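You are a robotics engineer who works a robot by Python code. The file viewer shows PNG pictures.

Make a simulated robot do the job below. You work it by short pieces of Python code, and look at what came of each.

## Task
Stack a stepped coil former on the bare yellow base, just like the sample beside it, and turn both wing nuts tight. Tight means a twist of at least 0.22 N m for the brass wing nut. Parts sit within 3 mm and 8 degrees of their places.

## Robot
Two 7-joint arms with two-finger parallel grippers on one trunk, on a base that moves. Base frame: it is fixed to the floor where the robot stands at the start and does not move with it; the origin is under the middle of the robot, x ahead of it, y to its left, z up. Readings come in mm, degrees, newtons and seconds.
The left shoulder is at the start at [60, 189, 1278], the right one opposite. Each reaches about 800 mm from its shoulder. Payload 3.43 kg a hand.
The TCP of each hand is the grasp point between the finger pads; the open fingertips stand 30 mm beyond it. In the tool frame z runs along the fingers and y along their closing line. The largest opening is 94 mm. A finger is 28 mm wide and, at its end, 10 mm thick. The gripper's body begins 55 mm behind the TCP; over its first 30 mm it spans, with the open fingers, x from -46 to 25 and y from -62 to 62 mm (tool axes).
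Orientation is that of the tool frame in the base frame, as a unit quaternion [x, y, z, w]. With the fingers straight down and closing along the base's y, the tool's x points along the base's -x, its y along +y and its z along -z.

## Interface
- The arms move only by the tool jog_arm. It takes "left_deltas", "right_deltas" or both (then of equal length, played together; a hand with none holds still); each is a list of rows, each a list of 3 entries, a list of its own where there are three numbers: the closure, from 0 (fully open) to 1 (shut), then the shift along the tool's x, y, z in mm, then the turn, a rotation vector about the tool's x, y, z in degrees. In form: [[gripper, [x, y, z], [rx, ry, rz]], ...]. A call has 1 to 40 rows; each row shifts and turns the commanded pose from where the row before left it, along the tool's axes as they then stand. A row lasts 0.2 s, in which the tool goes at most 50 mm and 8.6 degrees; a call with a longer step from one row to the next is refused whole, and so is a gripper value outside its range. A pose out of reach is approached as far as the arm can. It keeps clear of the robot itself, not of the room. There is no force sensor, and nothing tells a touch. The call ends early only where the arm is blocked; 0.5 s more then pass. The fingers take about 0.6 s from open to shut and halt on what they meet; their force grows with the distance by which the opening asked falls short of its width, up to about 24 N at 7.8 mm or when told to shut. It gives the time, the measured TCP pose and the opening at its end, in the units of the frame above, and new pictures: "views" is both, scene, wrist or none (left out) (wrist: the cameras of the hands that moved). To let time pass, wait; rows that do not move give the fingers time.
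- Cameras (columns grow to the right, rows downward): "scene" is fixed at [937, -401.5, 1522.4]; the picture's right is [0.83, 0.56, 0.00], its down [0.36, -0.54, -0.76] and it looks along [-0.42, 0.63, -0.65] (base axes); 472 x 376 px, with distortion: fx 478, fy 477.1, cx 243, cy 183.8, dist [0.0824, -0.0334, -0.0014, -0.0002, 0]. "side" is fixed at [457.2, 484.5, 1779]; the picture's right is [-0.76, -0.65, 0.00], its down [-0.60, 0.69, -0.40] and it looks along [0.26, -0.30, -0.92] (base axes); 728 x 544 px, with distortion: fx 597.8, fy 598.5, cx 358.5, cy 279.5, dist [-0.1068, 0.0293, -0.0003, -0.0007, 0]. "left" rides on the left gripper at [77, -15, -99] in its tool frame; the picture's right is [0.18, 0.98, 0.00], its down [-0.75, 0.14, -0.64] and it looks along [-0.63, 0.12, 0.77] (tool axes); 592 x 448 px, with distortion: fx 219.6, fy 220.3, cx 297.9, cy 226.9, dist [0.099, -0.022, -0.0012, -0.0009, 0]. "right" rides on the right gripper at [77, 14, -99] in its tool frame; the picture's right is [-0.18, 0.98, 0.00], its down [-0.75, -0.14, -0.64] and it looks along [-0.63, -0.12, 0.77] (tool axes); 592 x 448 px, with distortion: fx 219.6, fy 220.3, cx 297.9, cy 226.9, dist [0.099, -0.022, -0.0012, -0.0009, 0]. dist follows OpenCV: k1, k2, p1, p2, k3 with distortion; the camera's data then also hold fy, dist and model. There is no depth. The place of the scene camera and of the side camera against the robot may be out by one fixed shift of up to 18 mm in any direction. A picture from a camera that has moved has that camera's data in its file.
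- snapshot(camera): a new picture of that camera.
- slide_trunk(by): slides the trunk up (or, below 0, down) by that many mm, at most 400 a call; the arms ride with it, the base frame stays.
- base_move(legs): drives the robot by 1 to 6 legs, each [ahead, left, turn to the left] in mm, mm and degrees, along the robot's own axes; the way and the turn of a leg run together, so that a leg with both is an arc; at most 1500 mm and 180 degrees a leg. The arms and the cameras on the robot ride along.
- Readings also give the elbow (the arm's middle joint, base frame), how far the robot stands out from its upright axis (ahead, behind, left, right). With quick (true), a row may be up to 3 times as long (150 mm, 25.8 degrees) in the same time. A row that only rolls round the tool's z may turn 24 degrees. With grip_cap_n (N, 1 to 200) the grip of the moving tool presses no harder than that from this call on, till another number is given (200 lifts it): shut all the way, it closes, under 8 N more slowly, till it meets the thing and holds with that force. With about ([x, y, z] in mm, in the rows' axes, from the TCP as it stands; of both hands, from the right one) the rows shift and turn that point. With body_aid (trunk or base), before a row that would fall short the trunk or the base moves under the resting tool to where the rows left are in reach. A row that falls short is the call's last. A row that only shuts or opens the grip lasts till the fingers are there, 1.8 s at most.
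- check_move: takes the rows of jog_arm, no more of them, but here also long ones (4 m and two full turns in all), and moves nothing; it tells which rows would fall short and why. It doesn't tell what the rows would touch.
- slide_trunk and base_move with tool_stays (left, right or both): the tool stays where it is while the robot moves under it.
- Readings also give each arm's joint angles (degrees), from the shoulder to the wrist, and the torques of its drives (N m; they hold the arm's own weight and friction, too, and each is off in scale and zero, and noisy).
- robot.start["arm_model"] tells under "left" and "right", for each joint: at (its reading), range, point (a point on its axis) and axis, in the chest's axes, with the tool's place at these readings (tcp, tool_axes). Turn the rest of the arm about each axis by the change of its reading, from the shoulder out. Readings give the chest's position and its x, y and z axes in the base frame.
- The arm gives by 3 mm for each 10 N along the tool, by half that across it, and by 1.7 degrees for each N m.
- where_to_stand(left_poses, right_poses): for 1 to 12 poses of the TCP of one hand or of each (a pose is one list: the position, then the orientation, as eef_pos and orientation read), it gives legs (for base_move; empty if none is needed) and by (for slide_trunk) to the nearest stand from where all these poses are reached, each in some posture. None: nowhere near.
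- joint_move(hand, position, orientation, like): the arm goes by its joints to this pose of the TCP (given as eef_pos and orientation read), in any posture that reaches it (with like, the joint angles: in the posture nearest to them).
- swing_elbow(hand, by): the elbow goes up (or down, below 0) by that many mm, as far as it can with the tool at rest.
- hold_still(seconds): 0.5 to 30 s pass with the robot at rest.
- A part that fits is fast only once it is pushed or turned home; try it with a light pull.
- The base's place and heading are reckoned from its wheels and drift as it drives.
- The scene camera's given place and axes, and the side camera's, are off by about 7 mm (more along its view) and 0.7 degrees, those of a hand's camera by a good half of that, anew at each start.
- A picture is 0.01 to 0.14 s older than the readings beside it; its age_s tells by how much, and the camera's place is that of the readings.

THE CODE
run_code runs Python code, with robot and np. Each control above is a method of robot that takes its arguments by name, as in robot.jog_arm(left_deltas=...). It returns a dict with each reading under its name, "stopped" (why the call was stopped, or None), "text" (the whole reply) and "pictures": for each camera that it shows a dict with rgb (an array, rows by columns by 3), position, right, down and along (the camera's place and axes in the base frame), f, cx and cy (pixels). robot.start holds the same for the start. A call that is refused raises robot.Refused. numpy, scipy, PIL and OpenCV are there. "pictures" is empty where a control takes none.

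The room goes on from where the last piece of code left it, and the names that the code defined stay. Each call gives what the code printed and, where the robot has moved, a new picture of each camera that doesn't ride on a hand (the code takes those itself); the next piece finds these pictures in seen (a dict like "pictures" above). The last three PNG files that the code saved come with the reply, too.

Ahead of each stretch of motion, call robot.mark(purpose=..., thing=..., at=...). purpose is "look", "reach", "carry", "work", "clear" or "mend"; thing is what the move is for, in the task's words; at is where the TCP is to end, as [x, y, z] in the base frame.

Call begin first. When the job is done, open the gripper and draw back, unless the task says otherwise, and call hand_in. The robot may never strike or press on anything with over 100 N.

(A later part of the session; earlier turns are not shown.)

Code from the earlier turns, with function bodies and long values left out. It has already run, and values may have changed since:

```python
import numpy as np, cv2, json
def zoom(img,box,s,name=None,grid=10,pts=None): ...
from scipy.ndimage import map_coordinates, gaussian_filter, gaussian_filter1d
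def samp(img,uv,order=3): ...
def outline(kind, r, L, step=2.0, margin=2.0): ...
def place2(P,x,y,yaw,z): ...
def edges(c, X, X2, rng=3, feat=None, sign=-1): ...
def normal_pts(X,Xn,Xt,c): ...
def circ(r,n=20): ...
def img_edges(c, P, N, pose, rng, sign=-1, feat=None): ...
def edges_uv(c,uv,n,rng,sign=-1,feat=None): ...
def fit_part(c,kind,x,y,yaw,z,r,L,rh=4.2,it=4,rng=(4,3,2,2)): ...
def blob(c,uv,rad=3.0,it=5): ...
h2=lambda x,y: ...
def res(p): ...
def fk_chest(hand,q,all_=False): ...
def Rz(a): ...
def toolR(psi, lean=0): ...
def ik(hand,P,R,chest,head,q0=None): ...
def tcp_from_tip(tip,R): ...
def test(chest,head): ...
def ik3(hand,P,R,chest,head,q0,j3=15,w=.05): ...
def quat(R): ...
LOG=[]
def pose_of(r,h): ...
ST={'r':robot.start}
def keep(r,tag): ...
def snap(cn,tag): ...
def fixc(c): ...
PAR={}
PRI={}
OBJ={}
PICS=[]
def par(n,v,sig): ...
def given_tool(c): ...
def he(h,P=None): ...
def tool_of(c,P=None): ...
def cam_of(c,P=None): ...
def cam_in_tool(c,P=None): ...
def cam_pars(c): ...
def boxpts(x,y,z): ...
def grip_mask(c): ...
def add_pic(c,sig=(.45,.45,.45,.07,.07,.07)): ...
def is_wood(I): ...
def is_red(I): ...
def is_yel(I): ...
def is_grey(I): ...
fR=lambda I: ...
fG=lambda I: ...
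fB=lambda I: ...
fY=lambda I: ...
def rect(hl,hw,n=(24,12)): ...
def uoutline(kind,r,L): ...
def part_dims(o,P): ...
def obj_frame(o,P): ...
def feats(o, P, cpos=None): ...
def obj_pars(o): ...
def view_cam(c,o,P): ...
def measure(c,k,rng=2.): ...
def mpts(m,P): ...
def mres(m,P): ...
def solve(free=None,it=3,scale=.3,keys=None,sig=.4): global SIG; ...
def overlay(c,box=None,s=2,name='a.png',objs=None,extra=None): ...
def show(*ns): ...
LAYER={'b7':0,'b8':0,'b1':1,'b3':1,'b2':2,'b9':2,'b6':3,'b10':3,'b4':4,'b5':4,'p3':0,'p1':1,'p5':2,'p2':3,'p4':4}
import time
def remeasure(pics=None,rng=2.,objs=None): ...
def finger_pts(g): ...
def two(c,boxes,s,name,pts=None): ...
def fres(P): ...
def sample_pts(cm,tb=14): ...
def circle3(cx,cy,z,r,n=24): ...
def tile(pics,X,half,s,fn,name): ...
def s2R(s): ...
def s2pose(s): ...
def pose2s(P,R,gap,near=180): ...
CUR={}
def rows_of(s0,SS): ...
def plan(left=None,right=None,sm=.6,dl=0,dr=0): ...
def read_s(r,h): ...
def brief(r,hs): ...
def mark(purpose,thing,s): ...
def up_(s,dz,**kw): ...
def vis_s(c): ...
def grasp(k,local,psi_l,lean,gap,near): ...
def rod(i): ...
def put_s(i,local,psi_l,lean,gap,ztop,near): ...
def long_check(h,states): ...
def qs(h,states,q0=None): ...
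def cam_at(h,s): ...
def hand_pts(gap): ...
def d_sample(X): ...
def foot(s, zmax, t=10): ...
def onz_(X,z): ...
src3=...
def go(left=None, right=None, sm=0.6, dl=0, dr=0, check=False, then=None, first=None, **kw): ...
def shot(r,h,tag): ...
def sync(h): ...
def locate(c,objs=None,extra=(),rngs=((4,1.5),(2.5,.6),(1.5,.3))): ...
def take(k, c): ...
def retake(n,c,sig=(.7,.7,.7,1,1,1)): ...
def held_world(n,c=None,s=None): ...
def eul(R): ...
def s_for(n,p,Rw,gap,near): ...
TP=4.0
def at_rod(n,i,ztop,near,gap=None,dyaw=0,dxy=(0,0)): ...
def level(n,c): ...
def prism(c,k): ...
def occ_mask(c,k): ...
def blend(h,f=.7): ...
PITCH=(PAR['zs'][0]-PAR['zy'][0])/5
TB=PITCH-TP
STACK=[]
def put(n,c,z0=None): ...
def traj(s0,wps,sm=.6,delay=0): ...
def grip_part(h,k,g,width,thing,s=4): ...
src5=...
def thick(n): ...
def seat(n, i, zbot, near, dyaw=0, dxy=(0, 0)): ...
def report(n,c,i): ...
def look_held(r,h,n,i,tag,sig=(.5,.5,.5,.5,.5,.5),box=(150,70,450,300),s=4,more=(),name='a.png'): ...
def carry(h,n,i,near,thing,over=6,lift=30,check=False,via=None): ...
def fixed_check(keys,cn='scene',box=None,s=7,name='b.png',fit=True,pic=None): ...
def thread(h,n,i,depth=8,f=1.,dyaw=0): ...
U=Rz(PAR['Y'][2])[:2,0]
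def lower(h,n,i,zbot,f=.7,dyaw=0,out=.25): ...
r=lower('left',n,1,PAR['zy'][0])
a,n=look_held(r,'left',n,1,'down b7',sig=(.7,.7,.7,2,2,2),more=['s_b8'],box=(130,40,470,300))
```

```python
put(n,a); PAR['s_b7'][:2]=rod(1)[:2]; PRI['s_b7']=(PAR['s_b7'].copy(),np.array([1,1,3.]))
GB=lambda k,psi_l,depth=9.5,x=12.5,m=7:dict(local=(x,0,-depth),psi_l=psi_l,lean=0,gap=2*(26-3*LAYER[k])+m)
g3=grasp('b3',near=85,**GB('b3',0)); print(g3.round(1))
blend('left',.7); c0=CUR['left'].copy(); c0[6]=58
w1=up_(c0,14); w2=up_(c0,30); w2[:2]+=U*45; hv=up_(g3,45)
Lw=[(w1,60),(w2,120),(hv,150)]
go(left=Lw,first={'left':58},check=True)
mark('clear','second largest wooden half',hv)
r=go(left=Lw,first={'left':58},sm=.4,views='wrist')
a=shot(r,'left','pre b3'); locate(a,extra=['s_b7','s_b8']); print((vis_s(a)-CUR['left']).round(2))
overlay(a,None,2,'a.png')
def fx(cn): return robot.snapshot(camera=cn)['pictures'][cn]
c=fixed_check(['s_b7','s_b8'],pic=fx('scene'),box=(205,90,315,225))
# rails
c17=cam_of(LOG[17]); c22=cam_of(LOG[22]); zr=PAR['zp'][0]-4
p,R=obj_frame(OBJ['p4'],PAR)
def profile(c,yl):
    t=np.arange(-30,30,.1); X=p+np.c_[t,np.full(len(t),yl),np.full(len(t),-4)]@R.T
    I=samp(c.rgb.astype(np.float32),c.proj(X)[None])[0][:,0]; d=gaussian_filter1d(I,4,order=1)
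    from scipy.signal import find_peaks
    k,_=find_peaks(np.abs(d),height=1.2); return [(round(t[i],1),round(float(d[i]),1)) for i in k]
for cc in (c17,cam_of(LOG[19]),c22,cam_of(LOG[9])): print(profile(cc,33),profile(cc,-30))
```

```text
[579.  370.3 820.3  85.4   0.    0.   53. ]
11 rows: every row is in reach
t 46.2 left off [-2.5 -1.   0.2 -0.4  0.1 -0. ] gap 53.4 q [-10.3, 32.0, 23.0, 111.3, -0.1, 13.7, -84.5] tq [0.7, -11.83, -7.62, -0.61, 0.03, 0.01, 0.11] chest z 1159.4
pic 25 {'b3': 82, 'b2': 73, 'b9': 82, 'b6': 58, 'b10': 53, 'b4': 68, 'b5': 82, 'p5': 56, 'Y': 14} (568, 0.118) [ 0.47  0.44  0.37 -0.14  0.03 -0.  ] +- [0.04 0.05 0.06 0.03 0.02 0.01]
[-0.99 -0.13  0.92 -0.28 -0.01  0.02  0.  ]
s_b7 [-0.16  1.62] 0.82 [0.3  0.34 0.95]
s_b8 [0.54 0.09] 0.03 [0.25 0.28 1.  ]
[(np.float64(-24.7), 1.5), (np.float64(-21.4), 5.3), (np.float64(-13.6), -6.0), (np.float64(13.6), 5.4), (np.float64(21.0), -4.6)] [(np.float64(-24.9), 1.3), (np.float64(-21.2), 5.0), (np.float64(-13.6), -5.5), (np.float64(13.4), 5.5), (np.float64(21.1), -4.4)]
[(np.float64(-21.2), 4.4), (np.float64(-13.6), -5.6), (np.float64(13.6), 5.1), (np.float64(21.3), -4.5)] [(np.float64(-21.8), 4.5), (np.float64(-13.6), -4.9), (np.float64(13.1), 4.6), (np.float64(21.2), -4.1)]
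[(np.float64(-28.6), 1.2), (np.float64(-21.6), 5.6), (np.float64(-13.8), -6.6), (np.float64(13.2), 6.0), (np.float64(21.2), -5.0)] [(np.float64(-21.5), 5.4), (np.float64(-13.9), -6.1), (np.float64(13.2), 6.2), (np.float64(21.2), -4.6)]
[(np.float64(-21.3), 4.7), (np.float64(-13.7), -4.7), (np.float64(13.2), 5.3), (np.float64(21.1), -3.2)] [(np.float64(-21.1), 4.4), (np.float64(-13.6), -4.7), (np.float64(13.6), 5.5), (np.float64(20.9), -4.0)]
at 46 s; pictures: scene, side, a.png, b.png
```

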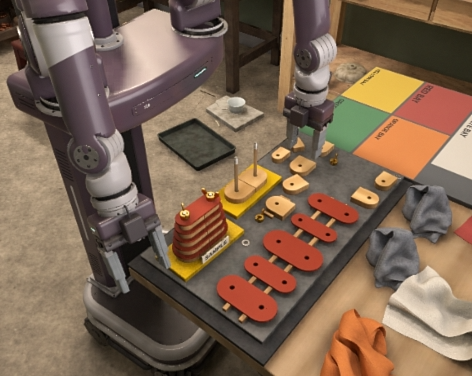

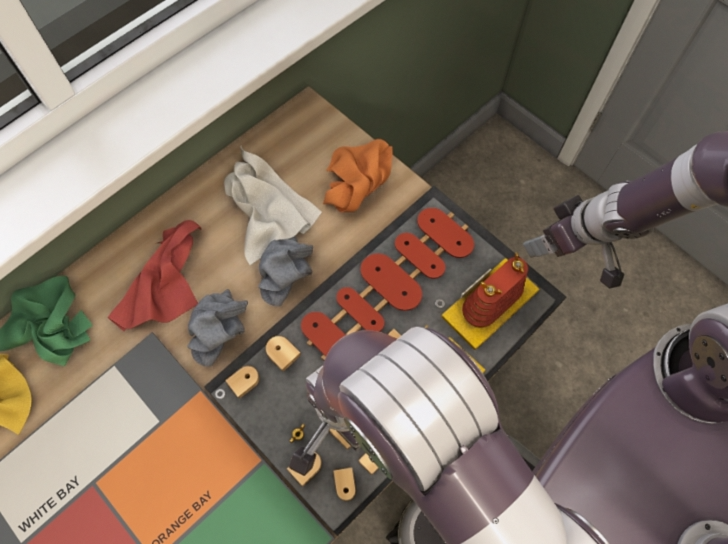

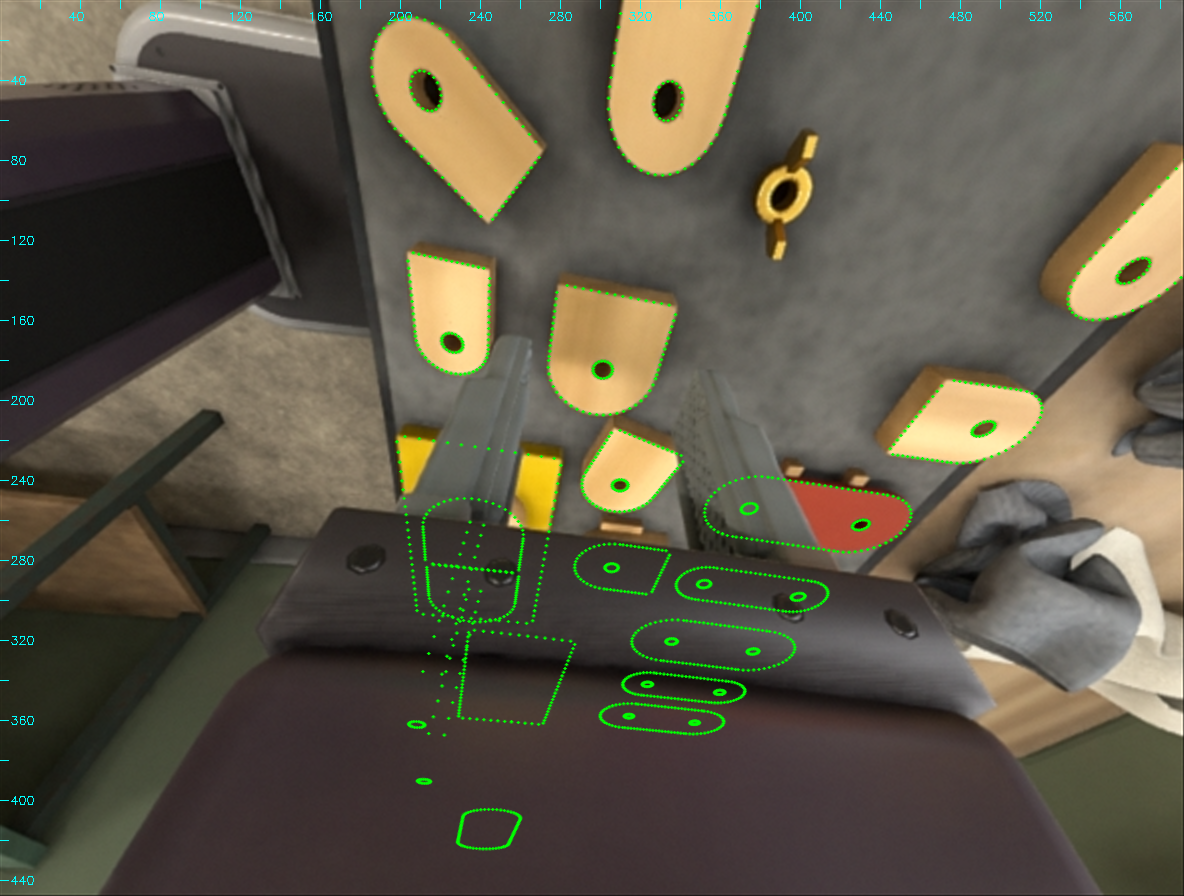

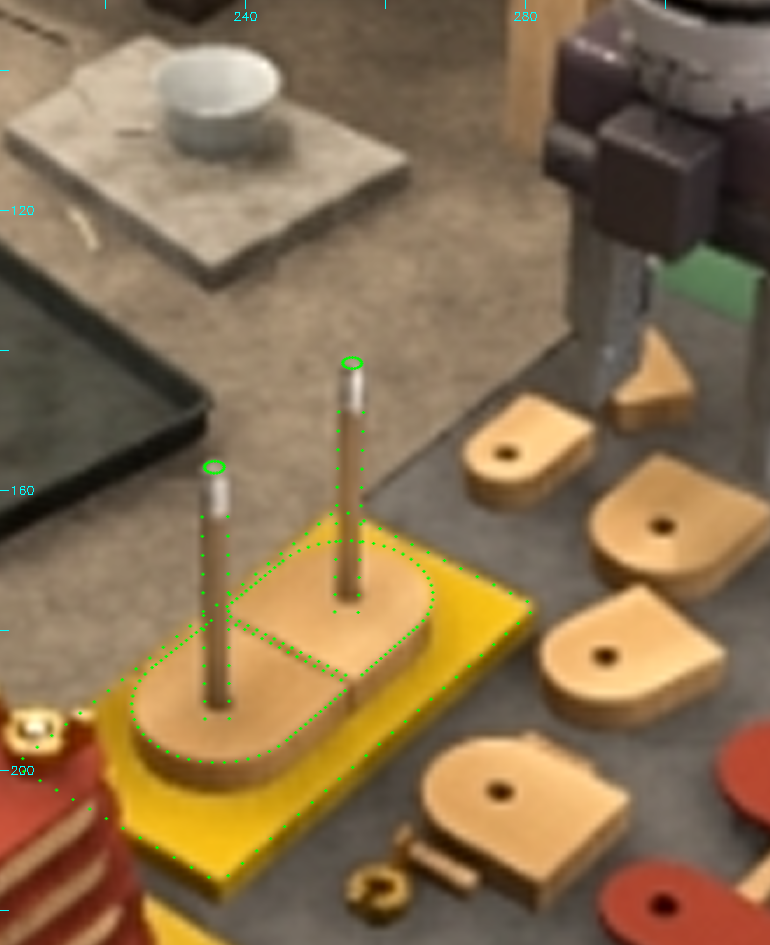

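```python
PRI_S=(.7,.7,.7,.08,.08,.08)
for c in PICS:
    if c.name in('left','right'): PRI['pic%d'%c.id]=(np.zeros(6),np.array(PRI_S))
add_pic.__defaults__=(PRI_S,)
t0=time.time(); print(solve(it=2),time.time()-t0)
show('fing','he_left','he_right','arm_left','arm_right','zb','zp','zy','Y','rod','d','dimb','dimp')
GP=lambda k,m=8:dict(local=(0,0,-3.3),psi_l=180,lean=0,gap=2*(30-3*LAYER[k])+m)
gp=grasp('p3',near=175,**GP('p3')); print(gp.round(1))
sync('right'); sync('left')
hv=up_(gp,30)
Rw=[([640,-85,885,172,-3,0,68],200),(up_(hv,15),200),(hv,100)]
TT=go(right=Rw,check=True)
print([round(d_sample(s2pose(s)[0]+hand_pts(s[6])@s2pose(s)[1].T)) for s in TT['right']])
mark('reach','largest red plate',gp)
r=go(right=Rw,views='wrist')
b=shot(r,'right','pre p3'); locate(b); print((vis_s(b)-CUR['right']).round(2))
overlay(b,None,2,'a.png')
```

```text
(16459, 0.109) 3.9095921516418457
fing [13.56 29.88 47.43] +- [0.14 0.24 0.15]
he_left [ 1.98 -2.92 -0.3   0.49  0.06 -0.24] +- [0.16 0.16 0.24 0.03 0.03 0.09]
he_right [ 2.28 -1.41 -0.96 -0.21  0.02 -0.01] +- [0.46 0.41 0.61 0.12 0.13 0.12]
arm_left [ 0.57  0.02 -0.08  0.01 -0.01 -0.  ] +- [0.8  0.89 1.7  0.03 0.03 0.1 ]
arm_right [0.62 0.65 0.35 0.08 0.   0.1 ] +- [0.94 0.96 1.74 0.12 0.13 0.12]
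zb [829.55] +- [1.7]
zp [827.59] +- [1.7]
zy [826.64] +- [1.7]
Y [516.94 226.6   85.29] +- [0.77 0.86 0.07]
rod [  3.73   2.81 930.96] +- [0.04 0.05 1.7 ]
d [31.98] +- [0.04]
dimb [26.1  31.54  4.23] +- [0.02 0.03 0.01]
dimp [29.98  4.31] +- [0.03 0.02]
[687.3 130.1 824.3 175.2   0.    0.   68. ]
13 rows: right hand would fall short: row 4 (row 4: the arm can't take that pose from this posture; short by 21.0 mm and 3.0 degrees; another posture of the arm reaches the last pose; with body_aid the robot looks for a place from which the rows are in reach)
[28, 23, 25, 51, 61, 58, 56, 54, 53, 57, 62, 60, 60]
t 47.9 right off [-9.590e+01 -2.157e+02  2.240e+01 -7.000e+00 -1.060e+01  2.000e-01] gap 68.0 q [23.1, 44.5, -2.9, 128.3, 103.5, 1.8, -114.6] tq [-0.1, -12.81, -6.41, -2.39, -0.01, 0.13, -0.08] chest z 1159.9
pic 27 {'p3': 59, 'p1': 63, 'p2': 122, 'SY': 13, 'ST': 12} (269, 0.156) [-0.06 -0.14  0.06  0.03  0.06  0.02] +- [0.12 0.11 0.18 0.04 0.04 0.03]
[-9.5720e+01 -2.1627e+02  2.1700e+01 -6.9900e+00 -1.0520e+01  1.6000e-01
  0.0000e+00]
at 48 s; pictures: scene, side, a.png
```

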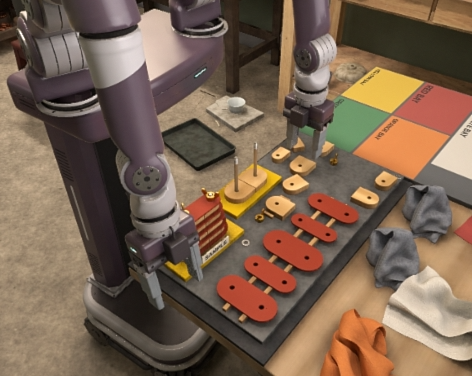

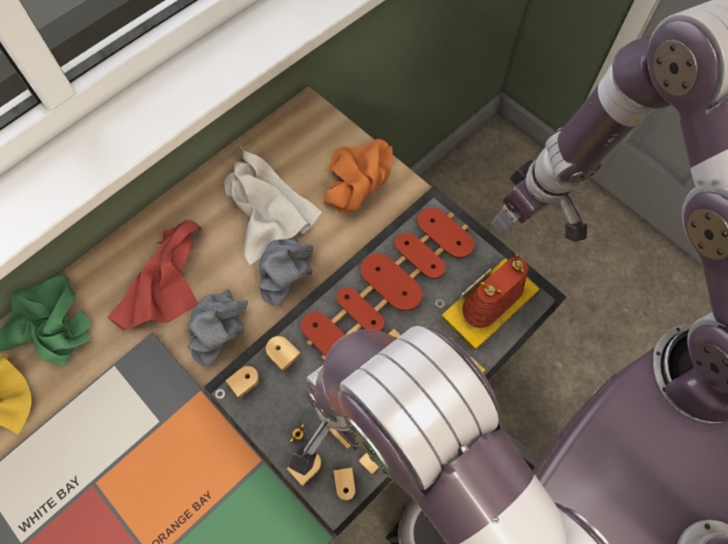

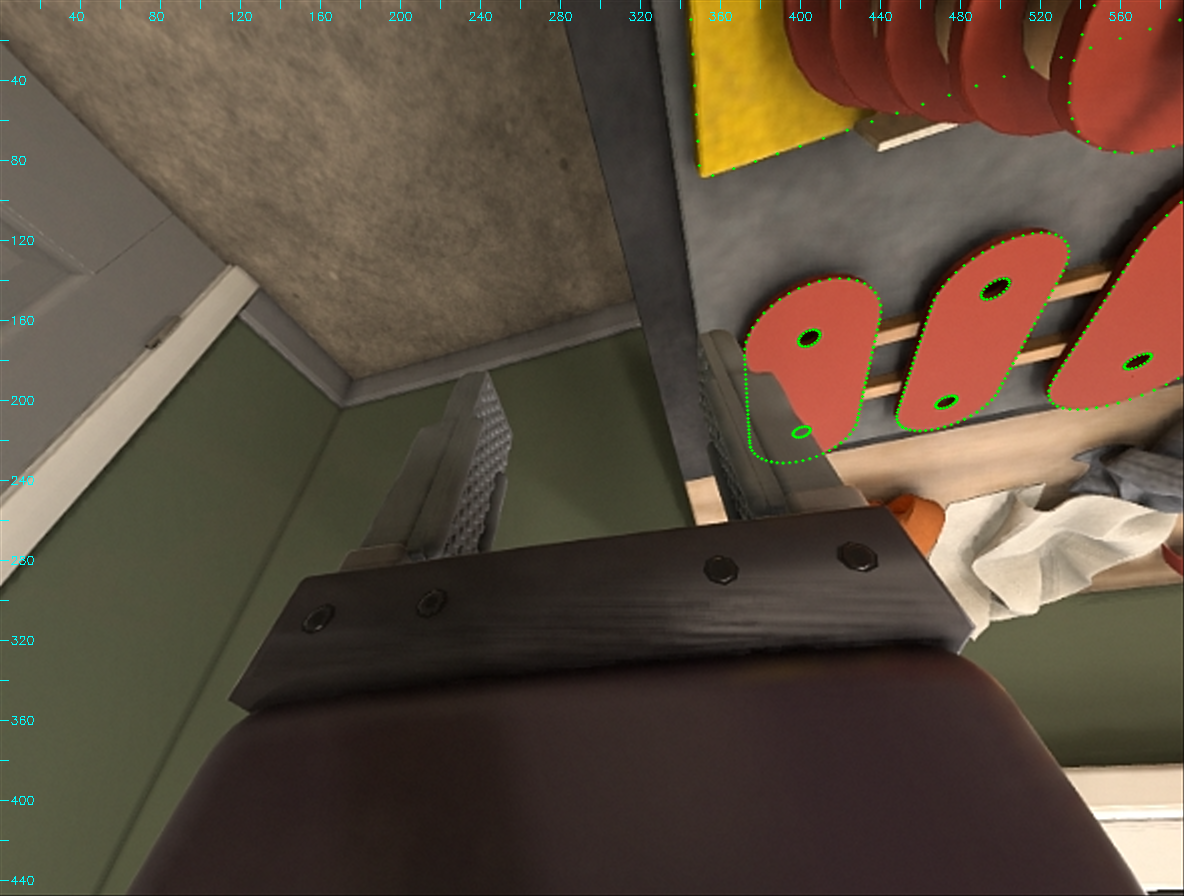

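```python
print(r['text'])
sync('right'); print(CUR['right'].round(1))
def ok(left=None,right=None,**kw):
    TT,rows=plan(left,right,kw.get('sm',.6)); t=robot.check_move(**rows)['text']; return t.startswith('every row is in reach'),len(next(iter(rows.values()))),t
c0=CUR['right']
for nm,w0 in [('plain',[([640,-85,885,172,-3,0,68],200)]),('slow',[([640,-85,885,172,-3,0,68],60,8)]),('lean first',[([615,-85,880,170,0,0,68],100,15)]),
   ('side+',[([615,-85,885,170,-6,5,68],80,10)]),('side-',[([615,-85,885,170,-6,-5,68],80,10)]),('up',[([620,-85,920,170,-6,0,68],80,10)]),('none',[])]:
    print(nm,ok(right=w0+[(up_(hv,15),200),(hv,100)]))
```

```text
time_s: 47.9
left_eef_pos: [576.8, 369.0, 897.0]
left_orientation: [0.737, 0.676, 0.001, 0.0]
left_finger_gap: 53.4
left_joint angles: [-10.4, 31.9, 23.0, 111.4, -0.6, 13.5, -83.9]
left_joint torques: [1.53, -11.69, -8.73, -1.45, 0.12, 0.13, 0.18]
left_elbow: [476.6, 386.3, 1356.9]
right_eef_pos: [585.3, -85.1, 905.8]
right_orientation: [0.103, 0.99, -0.012, 0.092]
right_finger_gap: 68.0
right_joint angles: [23.1, 44.5, -2.9, 128.3, 103.5, 1.8, -114.6]
right_joint torques: [-0.1, -12.81, -6.41, -2.39, -0.01, 0.13, -0.08]
right_elbow: [472.5, -41.7, 1368.5]
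right hand out of reach, approached as far as the arm can: row 4 (row 4: the arm can't take that pose from this posture; short by 22.0 mm and 3.0 degrees)
right joints allow a turn about the tool's z of: [290.0, -150.0]
trunk travel left (down, up): [-730.0, 260.0]
robot x, y, heading: [188.7, 240.3, -0.1]
stands out: [438.0, 261.0, 264.0, 376.0]
chest position: [190.7, 239.6, 1159.9]
chest axes: [[1.0, -0.0004, -0.0016], [0.0004, 1.0, 0.0006], [0.0016, -0.0006, 1.0]]
[ 5.915e+02 -8.620e+01  8.760e+02  1.682e+02 -1.050e+01  2.000e-01
  6.800e+01]
plain (True, 11, 'every row is in reach')
slow (True, 15, 'every row is in reach')
lean first (True, 13, 'every row is in reach')
side+ (True, 13, 'every row is in reach')
side- (True, 14, 'every row is in reach')
up (True, 13, 'every row is in reach')
none (True, 10, 'every row is in reach')
at 48 s; pictures: scene, side
```

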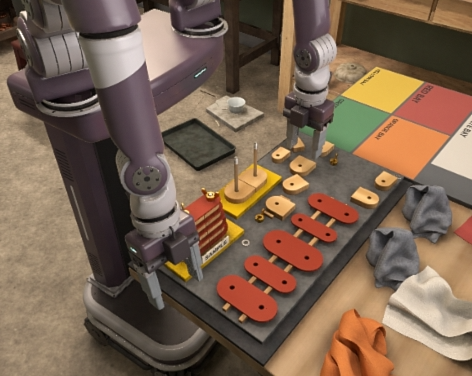

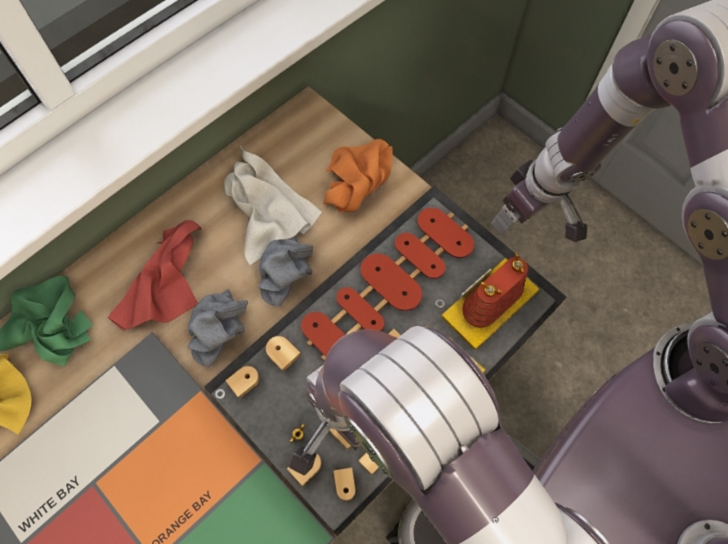

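```python
src3b=src3[src3.index('def go'):src3.index('LAST={}')].replace("    r=robot.jog_arm(**rows,**kw); ST['r']=r","    t=robot.check_move(**rows)['text']\n    if not t.startswith('every row is in reach'): raise RuntimeError(t)\n    r=robot.jog_arm(**rows,**kw); ST['r']=r\n    if 'out of reach' in r['text'] or r['stopped']: print(r['text']); raise RuntimeError('fell short')")
exec(src3b)
r=go(right=[([640,-80,885,172,-3,0,68],80,10),(up_(hv,15),200),(hv,100)],views='wrist')
b=shot(r,'right','pre p3'); locate(b); print((vis_s(b)-CUR['right']).round(2))
print(solve(it=1)); show('he_right','arm_right','zp','p3')
gp=grasp('p3',near=175,**GP('p3'))
overlay(b,None,2,'a.png',extra=cam_of(b).proj(onz_(foot(gp,PAR['zp'][0]),PAR['zp'][0])))
```

```text
t 51.7 right off [-0.4  1.8  2.6 -0.2 -0.3  0.1] gap 68.0 q [-10.5, 61.4, -12.5, 102.4, -0.7, 28.3, 16.2] tq [0.31, -15.98, -7.81, -3.39, -0.01, -0.06, -0.08] chest z 1158.8
pic 28 {'b1': 20, 'b9': 19, 'p3': 126, 'p1': 118, 'p5': 111, 'p2': 71, 'p4': 82} (547, 0.214) [ 0.29 -0.85 -0.04 -0.02  0.02 -0.05] +- [0.06 0.06 0.04 0.02 0.05 0.02]
[ 0.82  0.84  2.73 -0.27 -0.32  0.09  0.  ]
(17275, 0.112)
he_right [ 2.24 -1.39 -1.   -0.21  0.04 -0.01] +- [0.46 0.4  0.61 0.12 0.13 0.12]
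arm_right [ 0.69  0.46  0.36  0.08 -0.    0.11] +- [0.91 0.93 1.73 0.11 0.13 0.12]
zp [827.57] +- [1.7]
p3 [687.3  130.07  -4.79] +- [0.79 0.88 0.09]
at 52 s; pictures: scene, side, a.png
```

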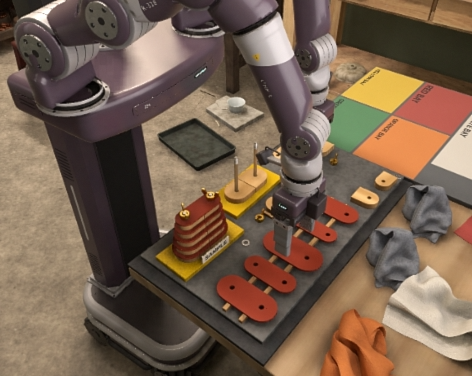

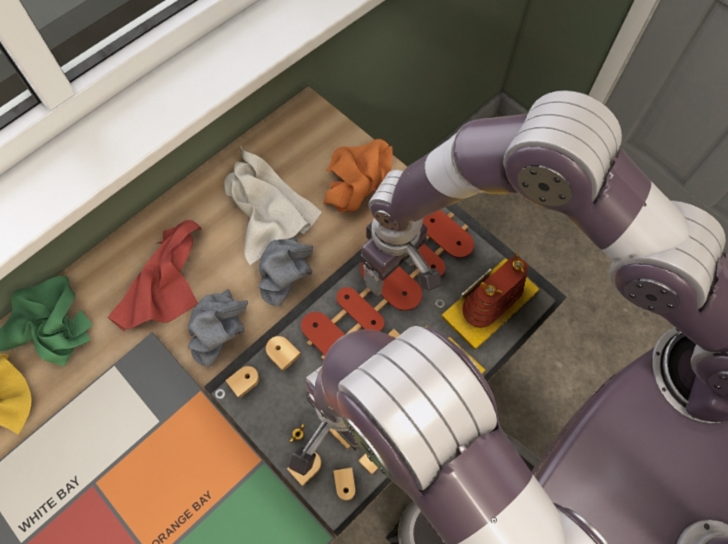

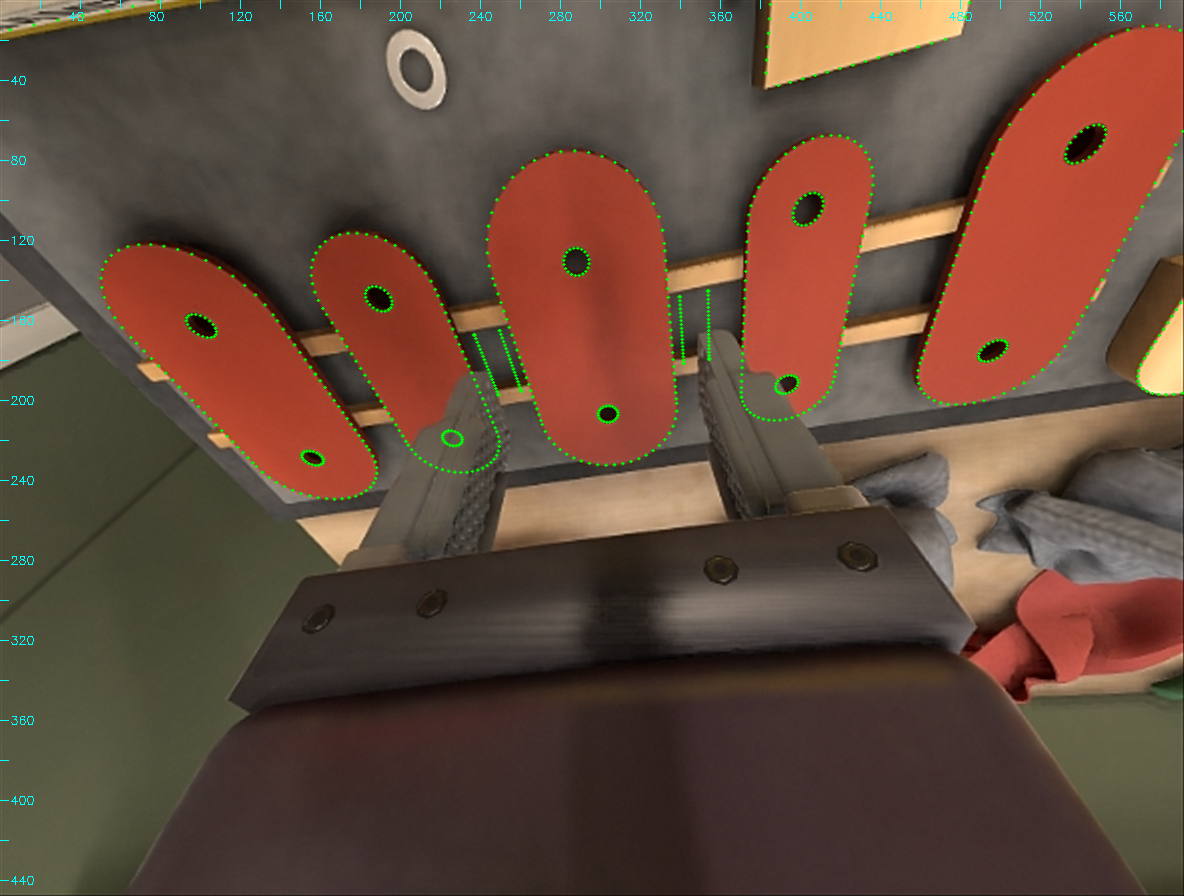

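```python
GP=lambda k,m=8:dict(local=(0,0,-3.7),psi_l=180,lean=0,gap=2*(30-3*LAYER[k])+m)
gp=grasp('p3',near=175,**GP('p3'))
b,m=grip_part('right','p3',gp,60,'largest red plate'); print(PAR[m].round(2))
```

```text
time_s: 53.7
left_eef_pos: [577.8, 369.9, 896.6]
left_orientation: [0.737, 0.676, 0.001, 0.0]
left_finger_gap: 53.4
left_joint angles: [-10.4, 31.9, 23.0, 111.4, -0.6, 13.5, -83.9]
left_joint torques: [1.54, -12.59, -8.2, -0.86, -0.01, 0.01, 0.19]
left_elbow: [477.5, 388.0, 1358.0]
right_eef_pos: [687.0, 128.9, 855.8]
right_orientation: [0.041, 0.999, 0.001, -0.003]
right_finger_gap: 58.9
right_joint angles: [-10.1, 65.3, -11.1, 99.7, 0.0, 26.0, 14.7]
right_joint torques: [-0.15, -15.68, -7.85, -2.78, -0.14, 0.02, -0.01]
right_elbow: [538.6, 102.2, 1289.7]
right joints allow a turn about the tool's z of: [150.0, -180.0]
trunk travel left (down, up): [-732.0, 258.0]
robot x, y, heading: [188.7, 240.3, -0.1]
stands out: [546.0, 261.0, 265.0, 265.0]
chest position: [191.0, 240.2, 1158.7]
chest axes: [[1.0, -0.0003, -0.0022], [0.0003, 1.0, -0.0001], [0.0022, 0.0001, 1.0]]
stopped in row 8 (right hand): the arm was blocked; the commanded pose is now the measured one
Traceback (most recent call last):
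  File "code38", line 4, in <module>
    b,m=grip_part('right','p3',gp,60,'largest red plate'); print(PAR[m].round(2))
        ~~~~~~~~~^^^^^^^^^^^^^^^^^^^^^^^^^^^^^^^^^^^^^^^^
RuntimeError: fell short
at 54 s; pictures: scene, side
```

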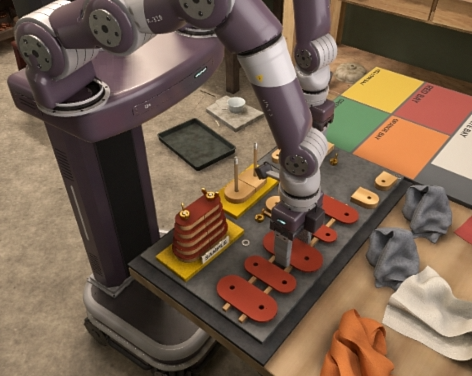

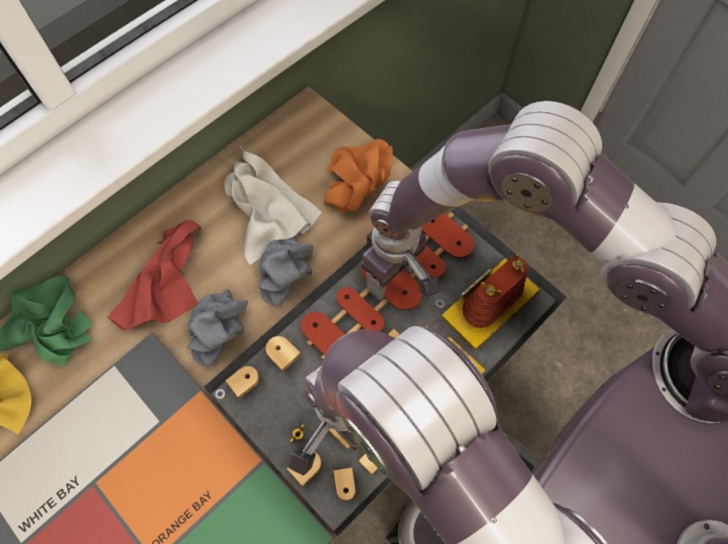

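```python
r=ST['r']; print(r['stopped'], list(r['pictures']))
CUR['right']=np.r_[gp[:6],60-9.5]
b=shot(r,'right','grip p3'); m=take('p3',b); locate(b,extra=[m])
p,R=held_world(m,b); print('part',p.round(2),eul(R).round(2),'was',PAR['p3'].round(2),PAR['zp'].round(2),'hand off',(vis_s(b)-gp)[:6].round(2),PAR[m].round(2),SIG[m].round(2))
overlay(b,(150,70,450,300),4,'a.png')
zoom(b.rgb,(215,140,385,250),8,'b.png')
zoom(seen['scene']['rgb'],(255,215,335,285),12,'c.png')
```

```text
stopped in row 8 (right hand): the arm was blocked; the commanded pose is now the measured one ['right']
pic 29 {'b1': 18, 'p1': 123, 'p5': 75, 'p2': 69, 'p4': 103, 'h_p3_29': 98} (486, 0.187) [-0.06  0.08 -0.53  0.04 -0.03  0.03] +- [0.04 0.05 0.03 0.03 0.05 0.02]
part [688.09 128.7  827.28] [-4.81  0.24  0.06] was [687.3  130.07  -4.79] [827.57] hand off [ 0.69 -1.23  2.23  0.23  0.24 -0.23] [-0.11 -0.13 28.82 -0.03  0.27  0.05] [0.11 0.08 0.27 0.62 0.25 0.13]
at 54 s; pictures: a.png, b.png, c.png
```

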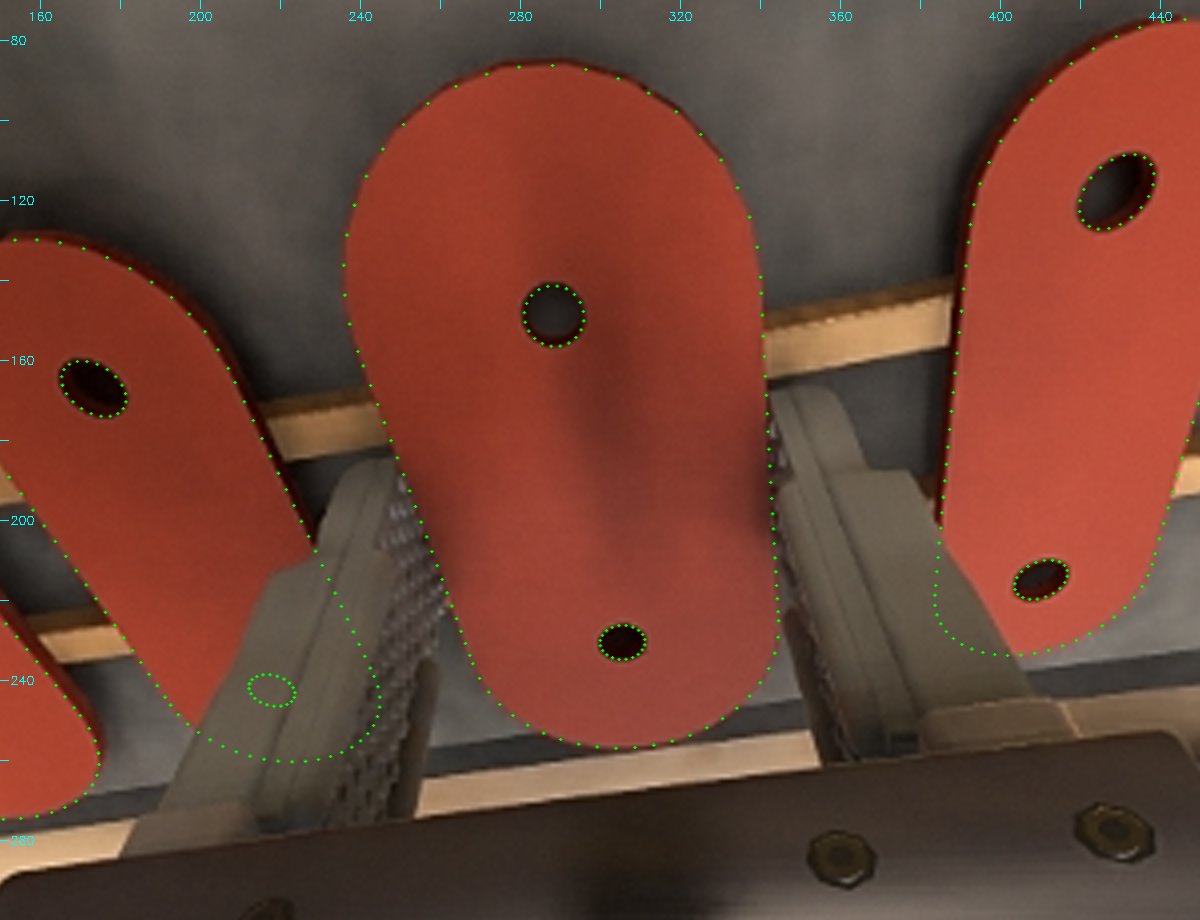

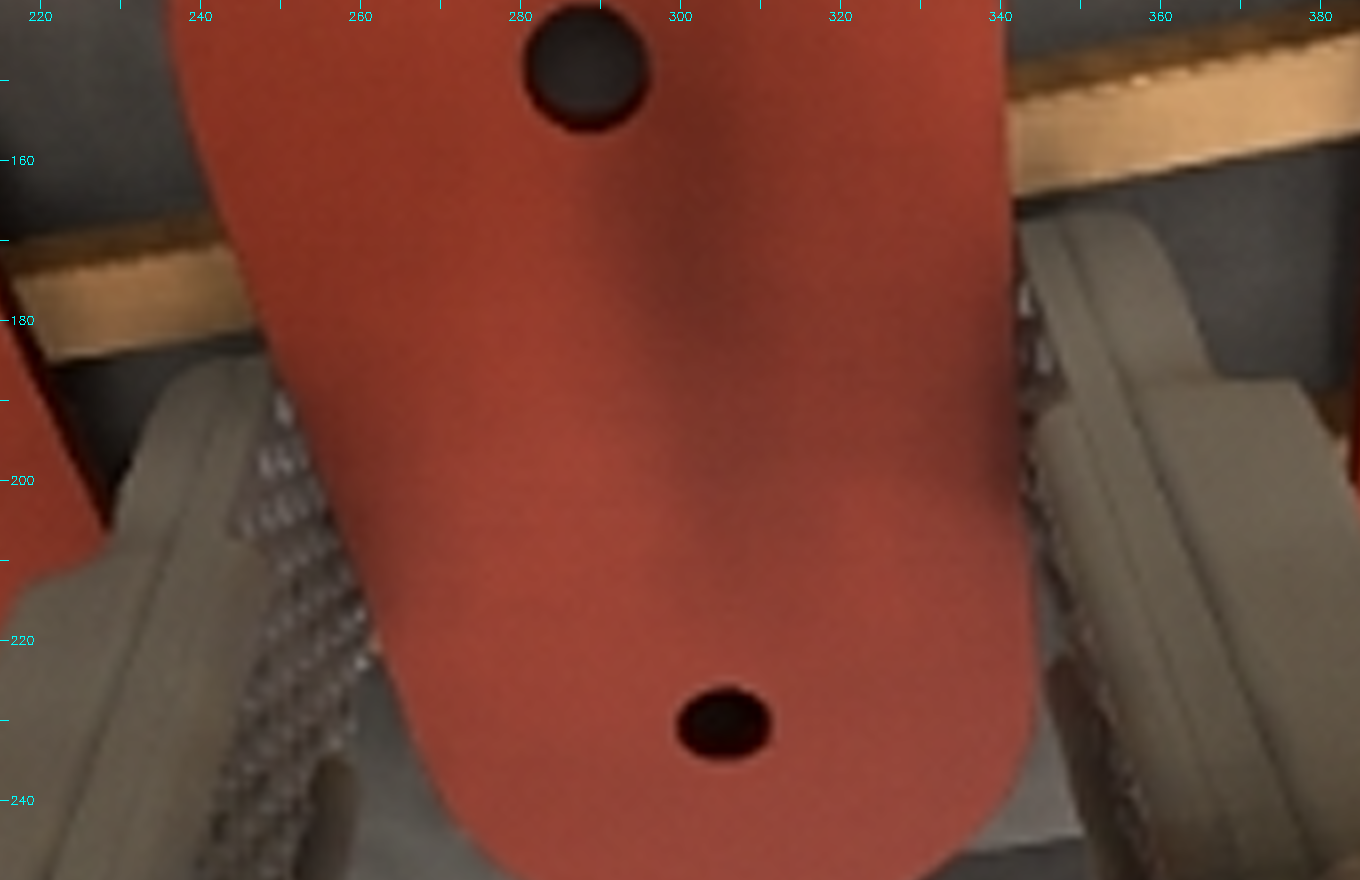

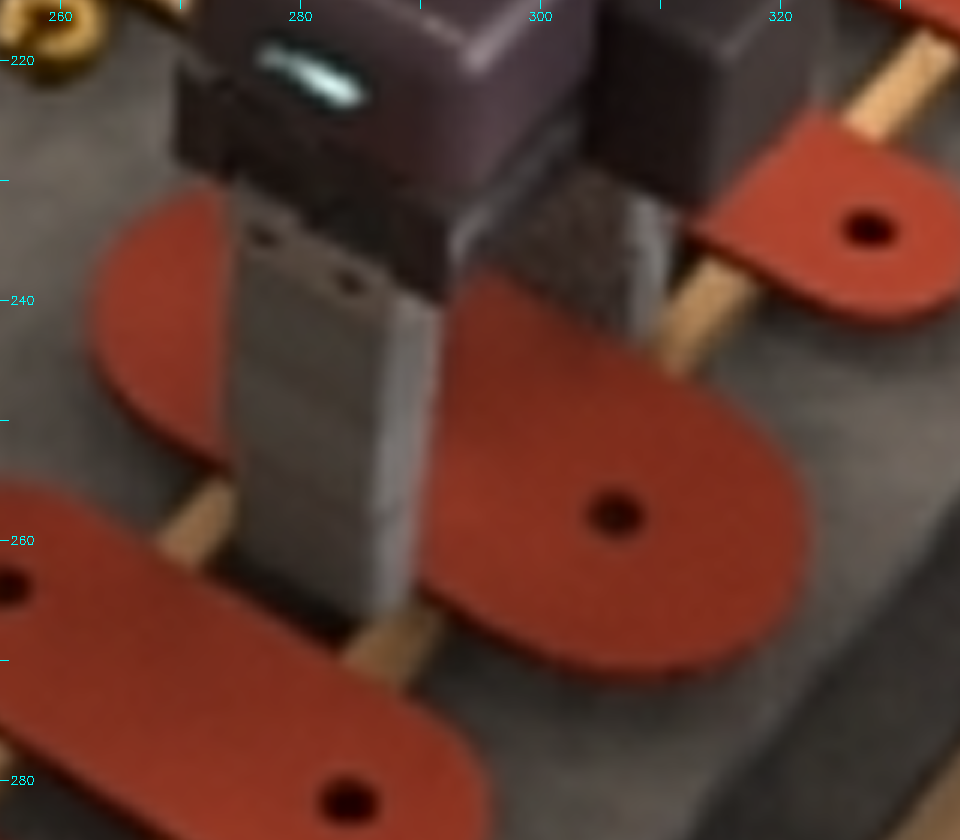

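```python
cm=cam_of(b); p,R=obj_frame(OBJ['p3'],PAR)
rl=np.array([(x,y,-4) for x in(-21.2,-13.5,13.5,21.2) for y in np.arange(-52,52,1.5) if abs(y)>30])
def fpts(g,w=13.56,z=29.9):
    P=[]
    for s in (1,-1):
        for x in np.linspace(-w,w,15): P.append((x,s*g/2,z))
        for y in np.arange(0,8.1,1): P.append((w,s*(g/2+y),z))
        for zz in np.arange(10,30,2): P.append((w,s*g/2,zz))
    return np.array(P)
ex=np.r_[cm.proj(p+rl@R.T),cam_in_tool(b).proj(fpts(b.gap+.8))]
two(b,[(215,165,275,240),(325,145,385,220)],12,'a.png',ex)
b28=LOG[28]; two(b28,[(215,170,275,245),(330,145,390,220)],12,'b.png',cam_in_tool(b28).proj(fpts(b28.gap+.8)))
two(LOG[25],[(235,150,295,225),(320,170,380,245)],12,'c.png',cam_in_tool(LOG[25]).proj(fpts(LOG[25].gap+.8)))
```

```text
at 54 s; pictures: a.png, b.png, c.png
```

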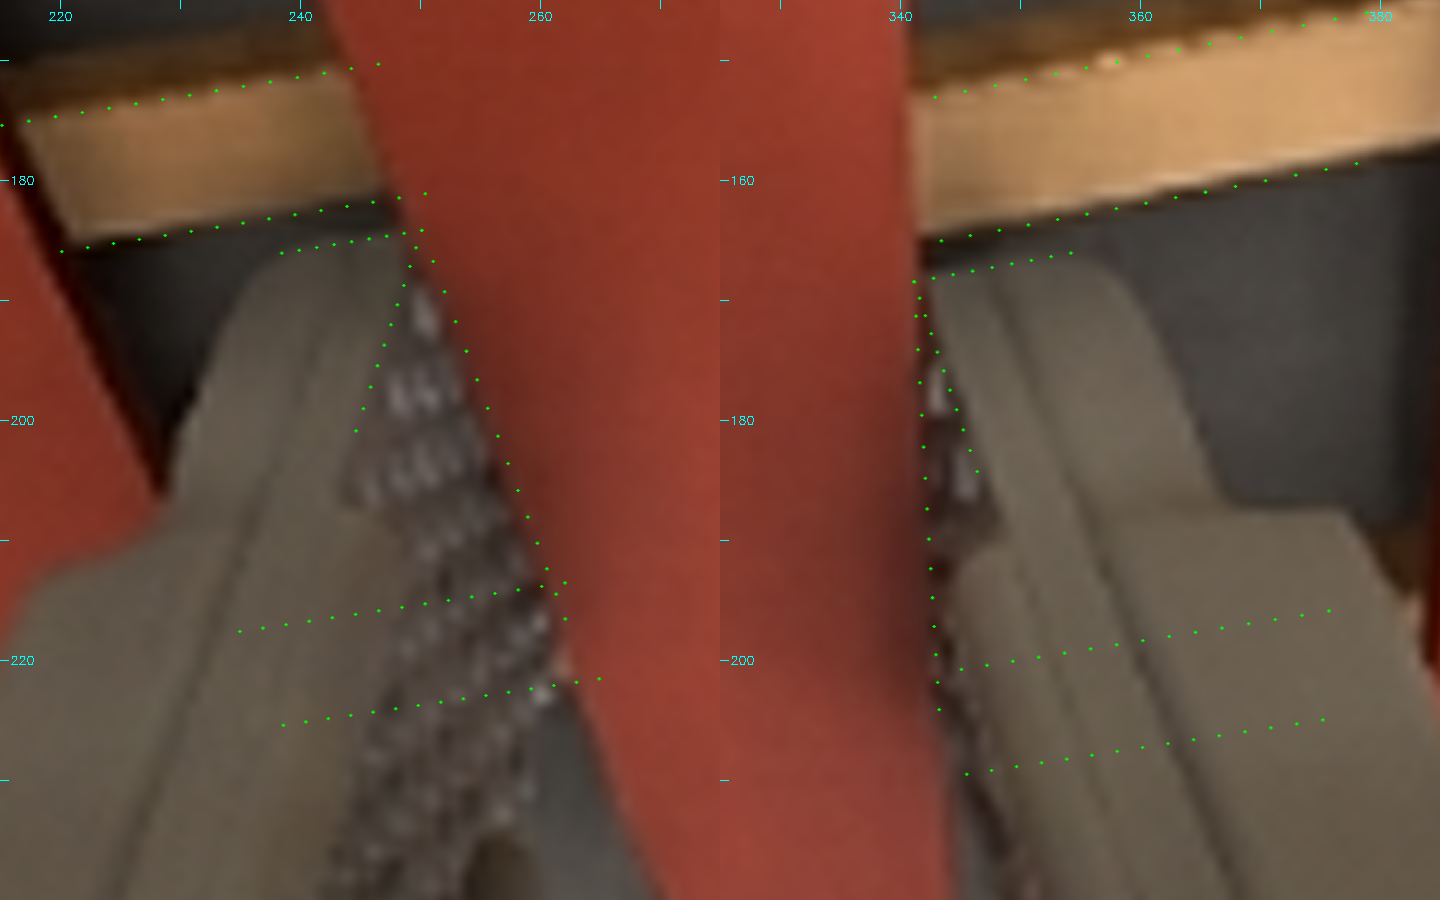

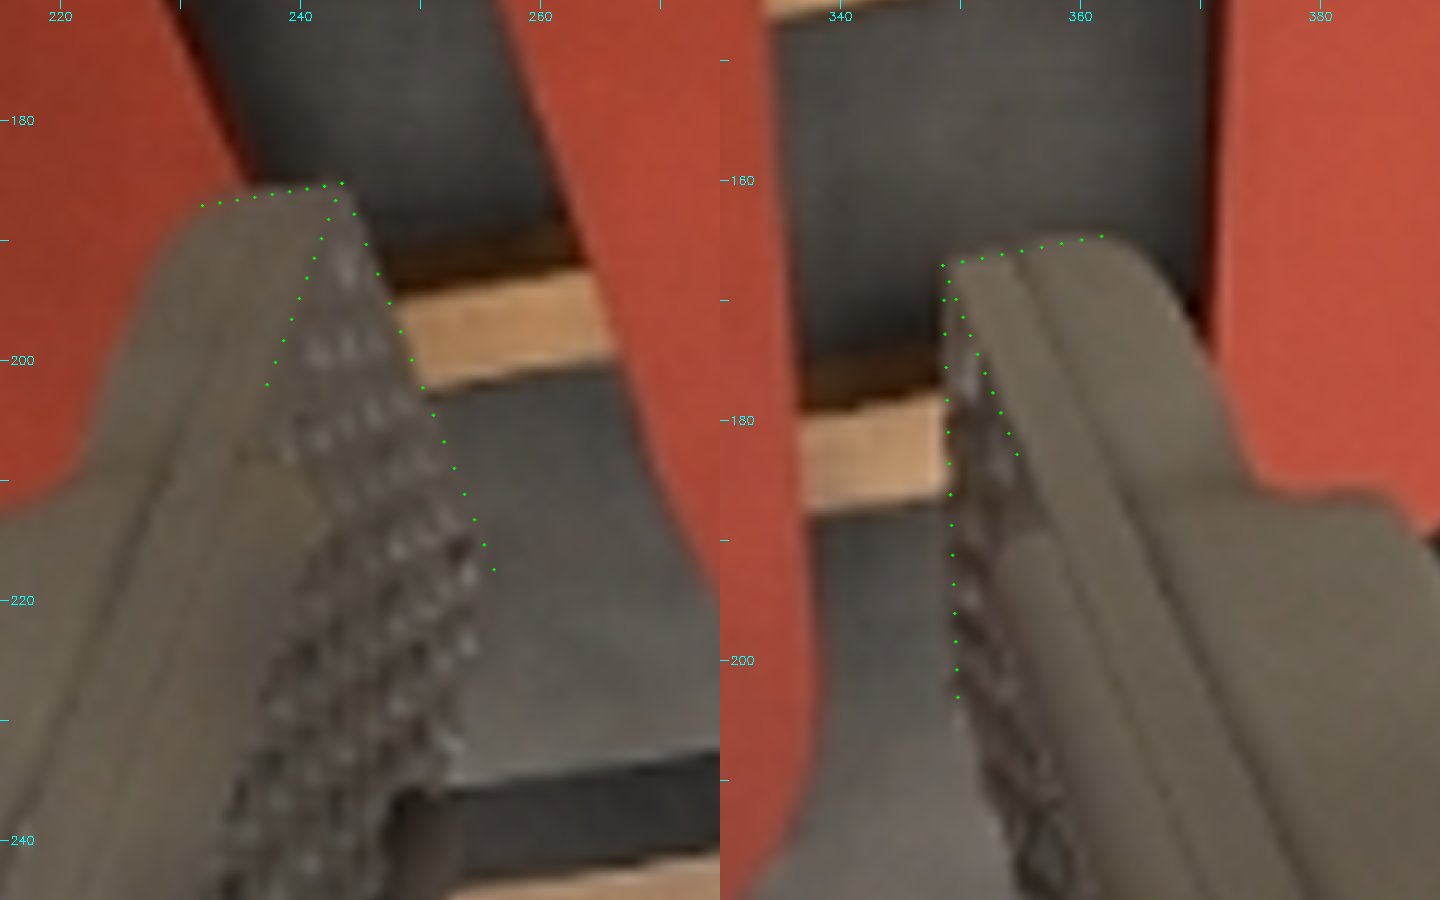

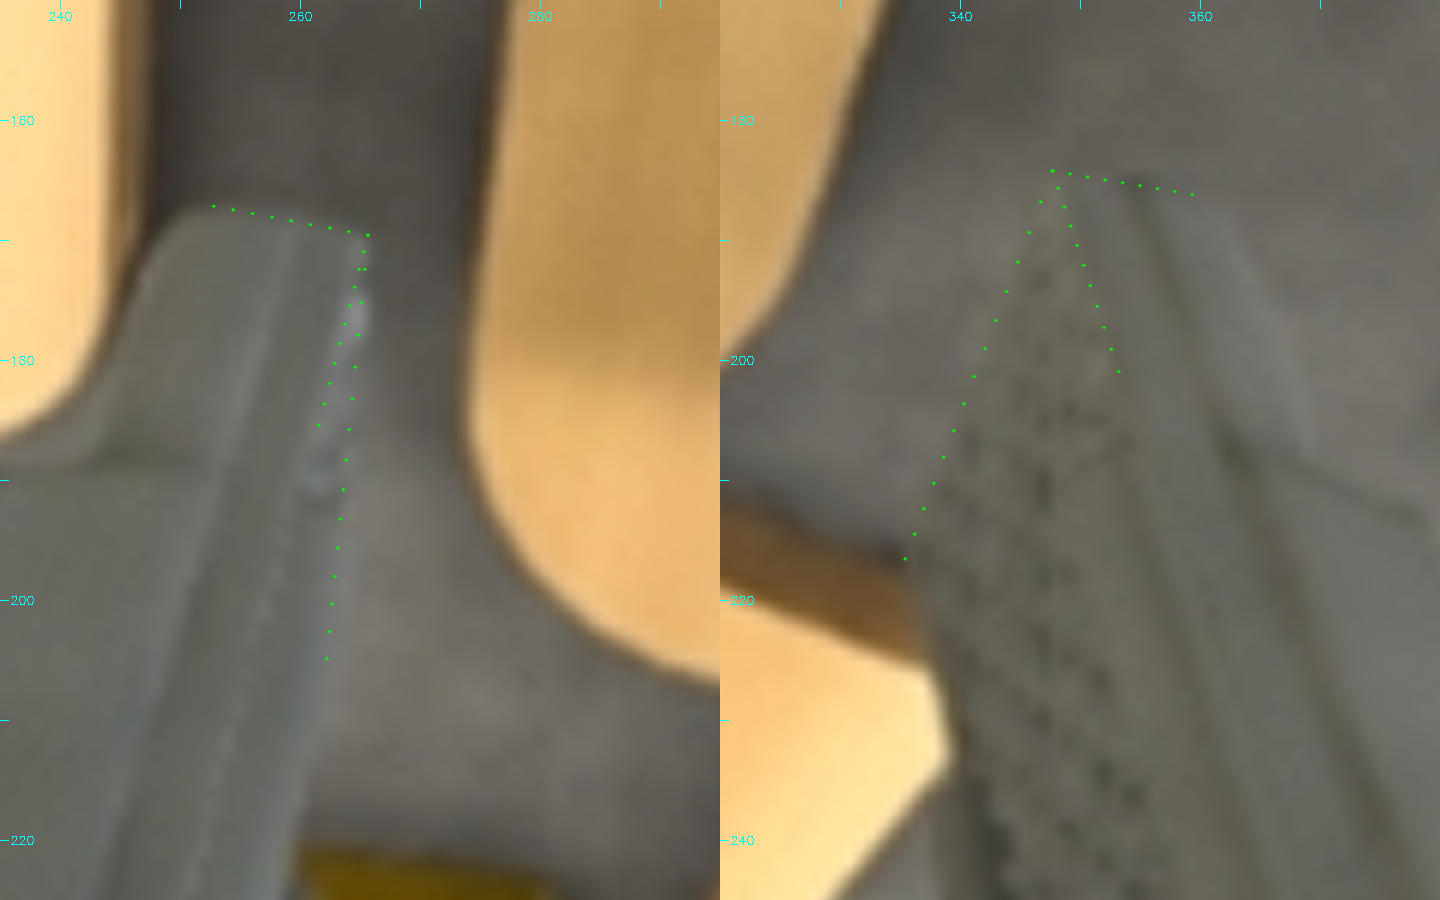

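```python
level(m,b); PRI[m]=(PAR[m].copy(),np.array([1,1,1,.25,.25,.25]))
sync('right')
carry('right',m,0,265,'',check=True)
r=carry('right',m,0,265,'largest red plate')
b,m=look_held(r,'right',m,0,'over rod p3',sig=(.7,.7,.7,1,1,1))
overlay(b,None,2,'b.png')
```

```text
right [688. 129. 856. 175.   0.] q [-10.  49.  15.  85.   0.  31.  14.] 0.0 elbow [ 521.   98. 1304.] wrist [ 689.  128. 1091.]
right [594. 183. 954. 225.   0.] q [-21.  26.  15. 108.   0.  32. -24.] 0.0 elbow [ 434.  121. 1400.] wrist [ 595.  183. 1189.]
right [517. 227. 954. 266.   0.] q [-33.  20.  15. 119.  -0.  26. -52.] 0.0 elbow [ 395.  146. 1418.] wrist [ 518.  228. 1189.]
right [517. 227. 940. 266.   0.] q [-33.  23.  15. 120.  -0.  23. -52.] 0.0 elbow [ 404.  152. 1410.] wrist [ 518.  228. 1175.]
18 rows: every row is in reach
t 57.5 right off [-0.6  0.8  0.1 -0.1  0.3  0.3] gap 58.9 q [-33.9, 33.5, -5.5, 131.7, -1.6, 20.6, -50.1] tq [0.11, -11.39, -6.29, -2.47, 0.01, -0.03, -0.03] chest z 1158.8
pic 30 {'b1': 68, 'b3': 16, 'b9': 66, 'p5': 108, 'p4': 125, 'Y': 25, 'SY': 14, 's_b8': 12, 'h_p3_30': 84} (518, 0.12) [-0.55 -1.26 -0.48 -0.1   0.13  0.1 ] +- [0.14 0.14 0.21 0.05 0.05 0.02]
  hole-rod0 [-0.03 -0.13] over tip 5.68 over base 110.02
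  hole-rod1 [-0.02 -0.13] over tip 5.05 over base 109.38
  ypr [-0.01  0.57 -0.15] in hand [-0.45 -0.2  28.42  0.1   0.11  0.04] hand off [-0.13 -0.44 -1.03  0.03  0.46  0.04]
at 58 s; pictures: scene, side, a.png, b.png
```

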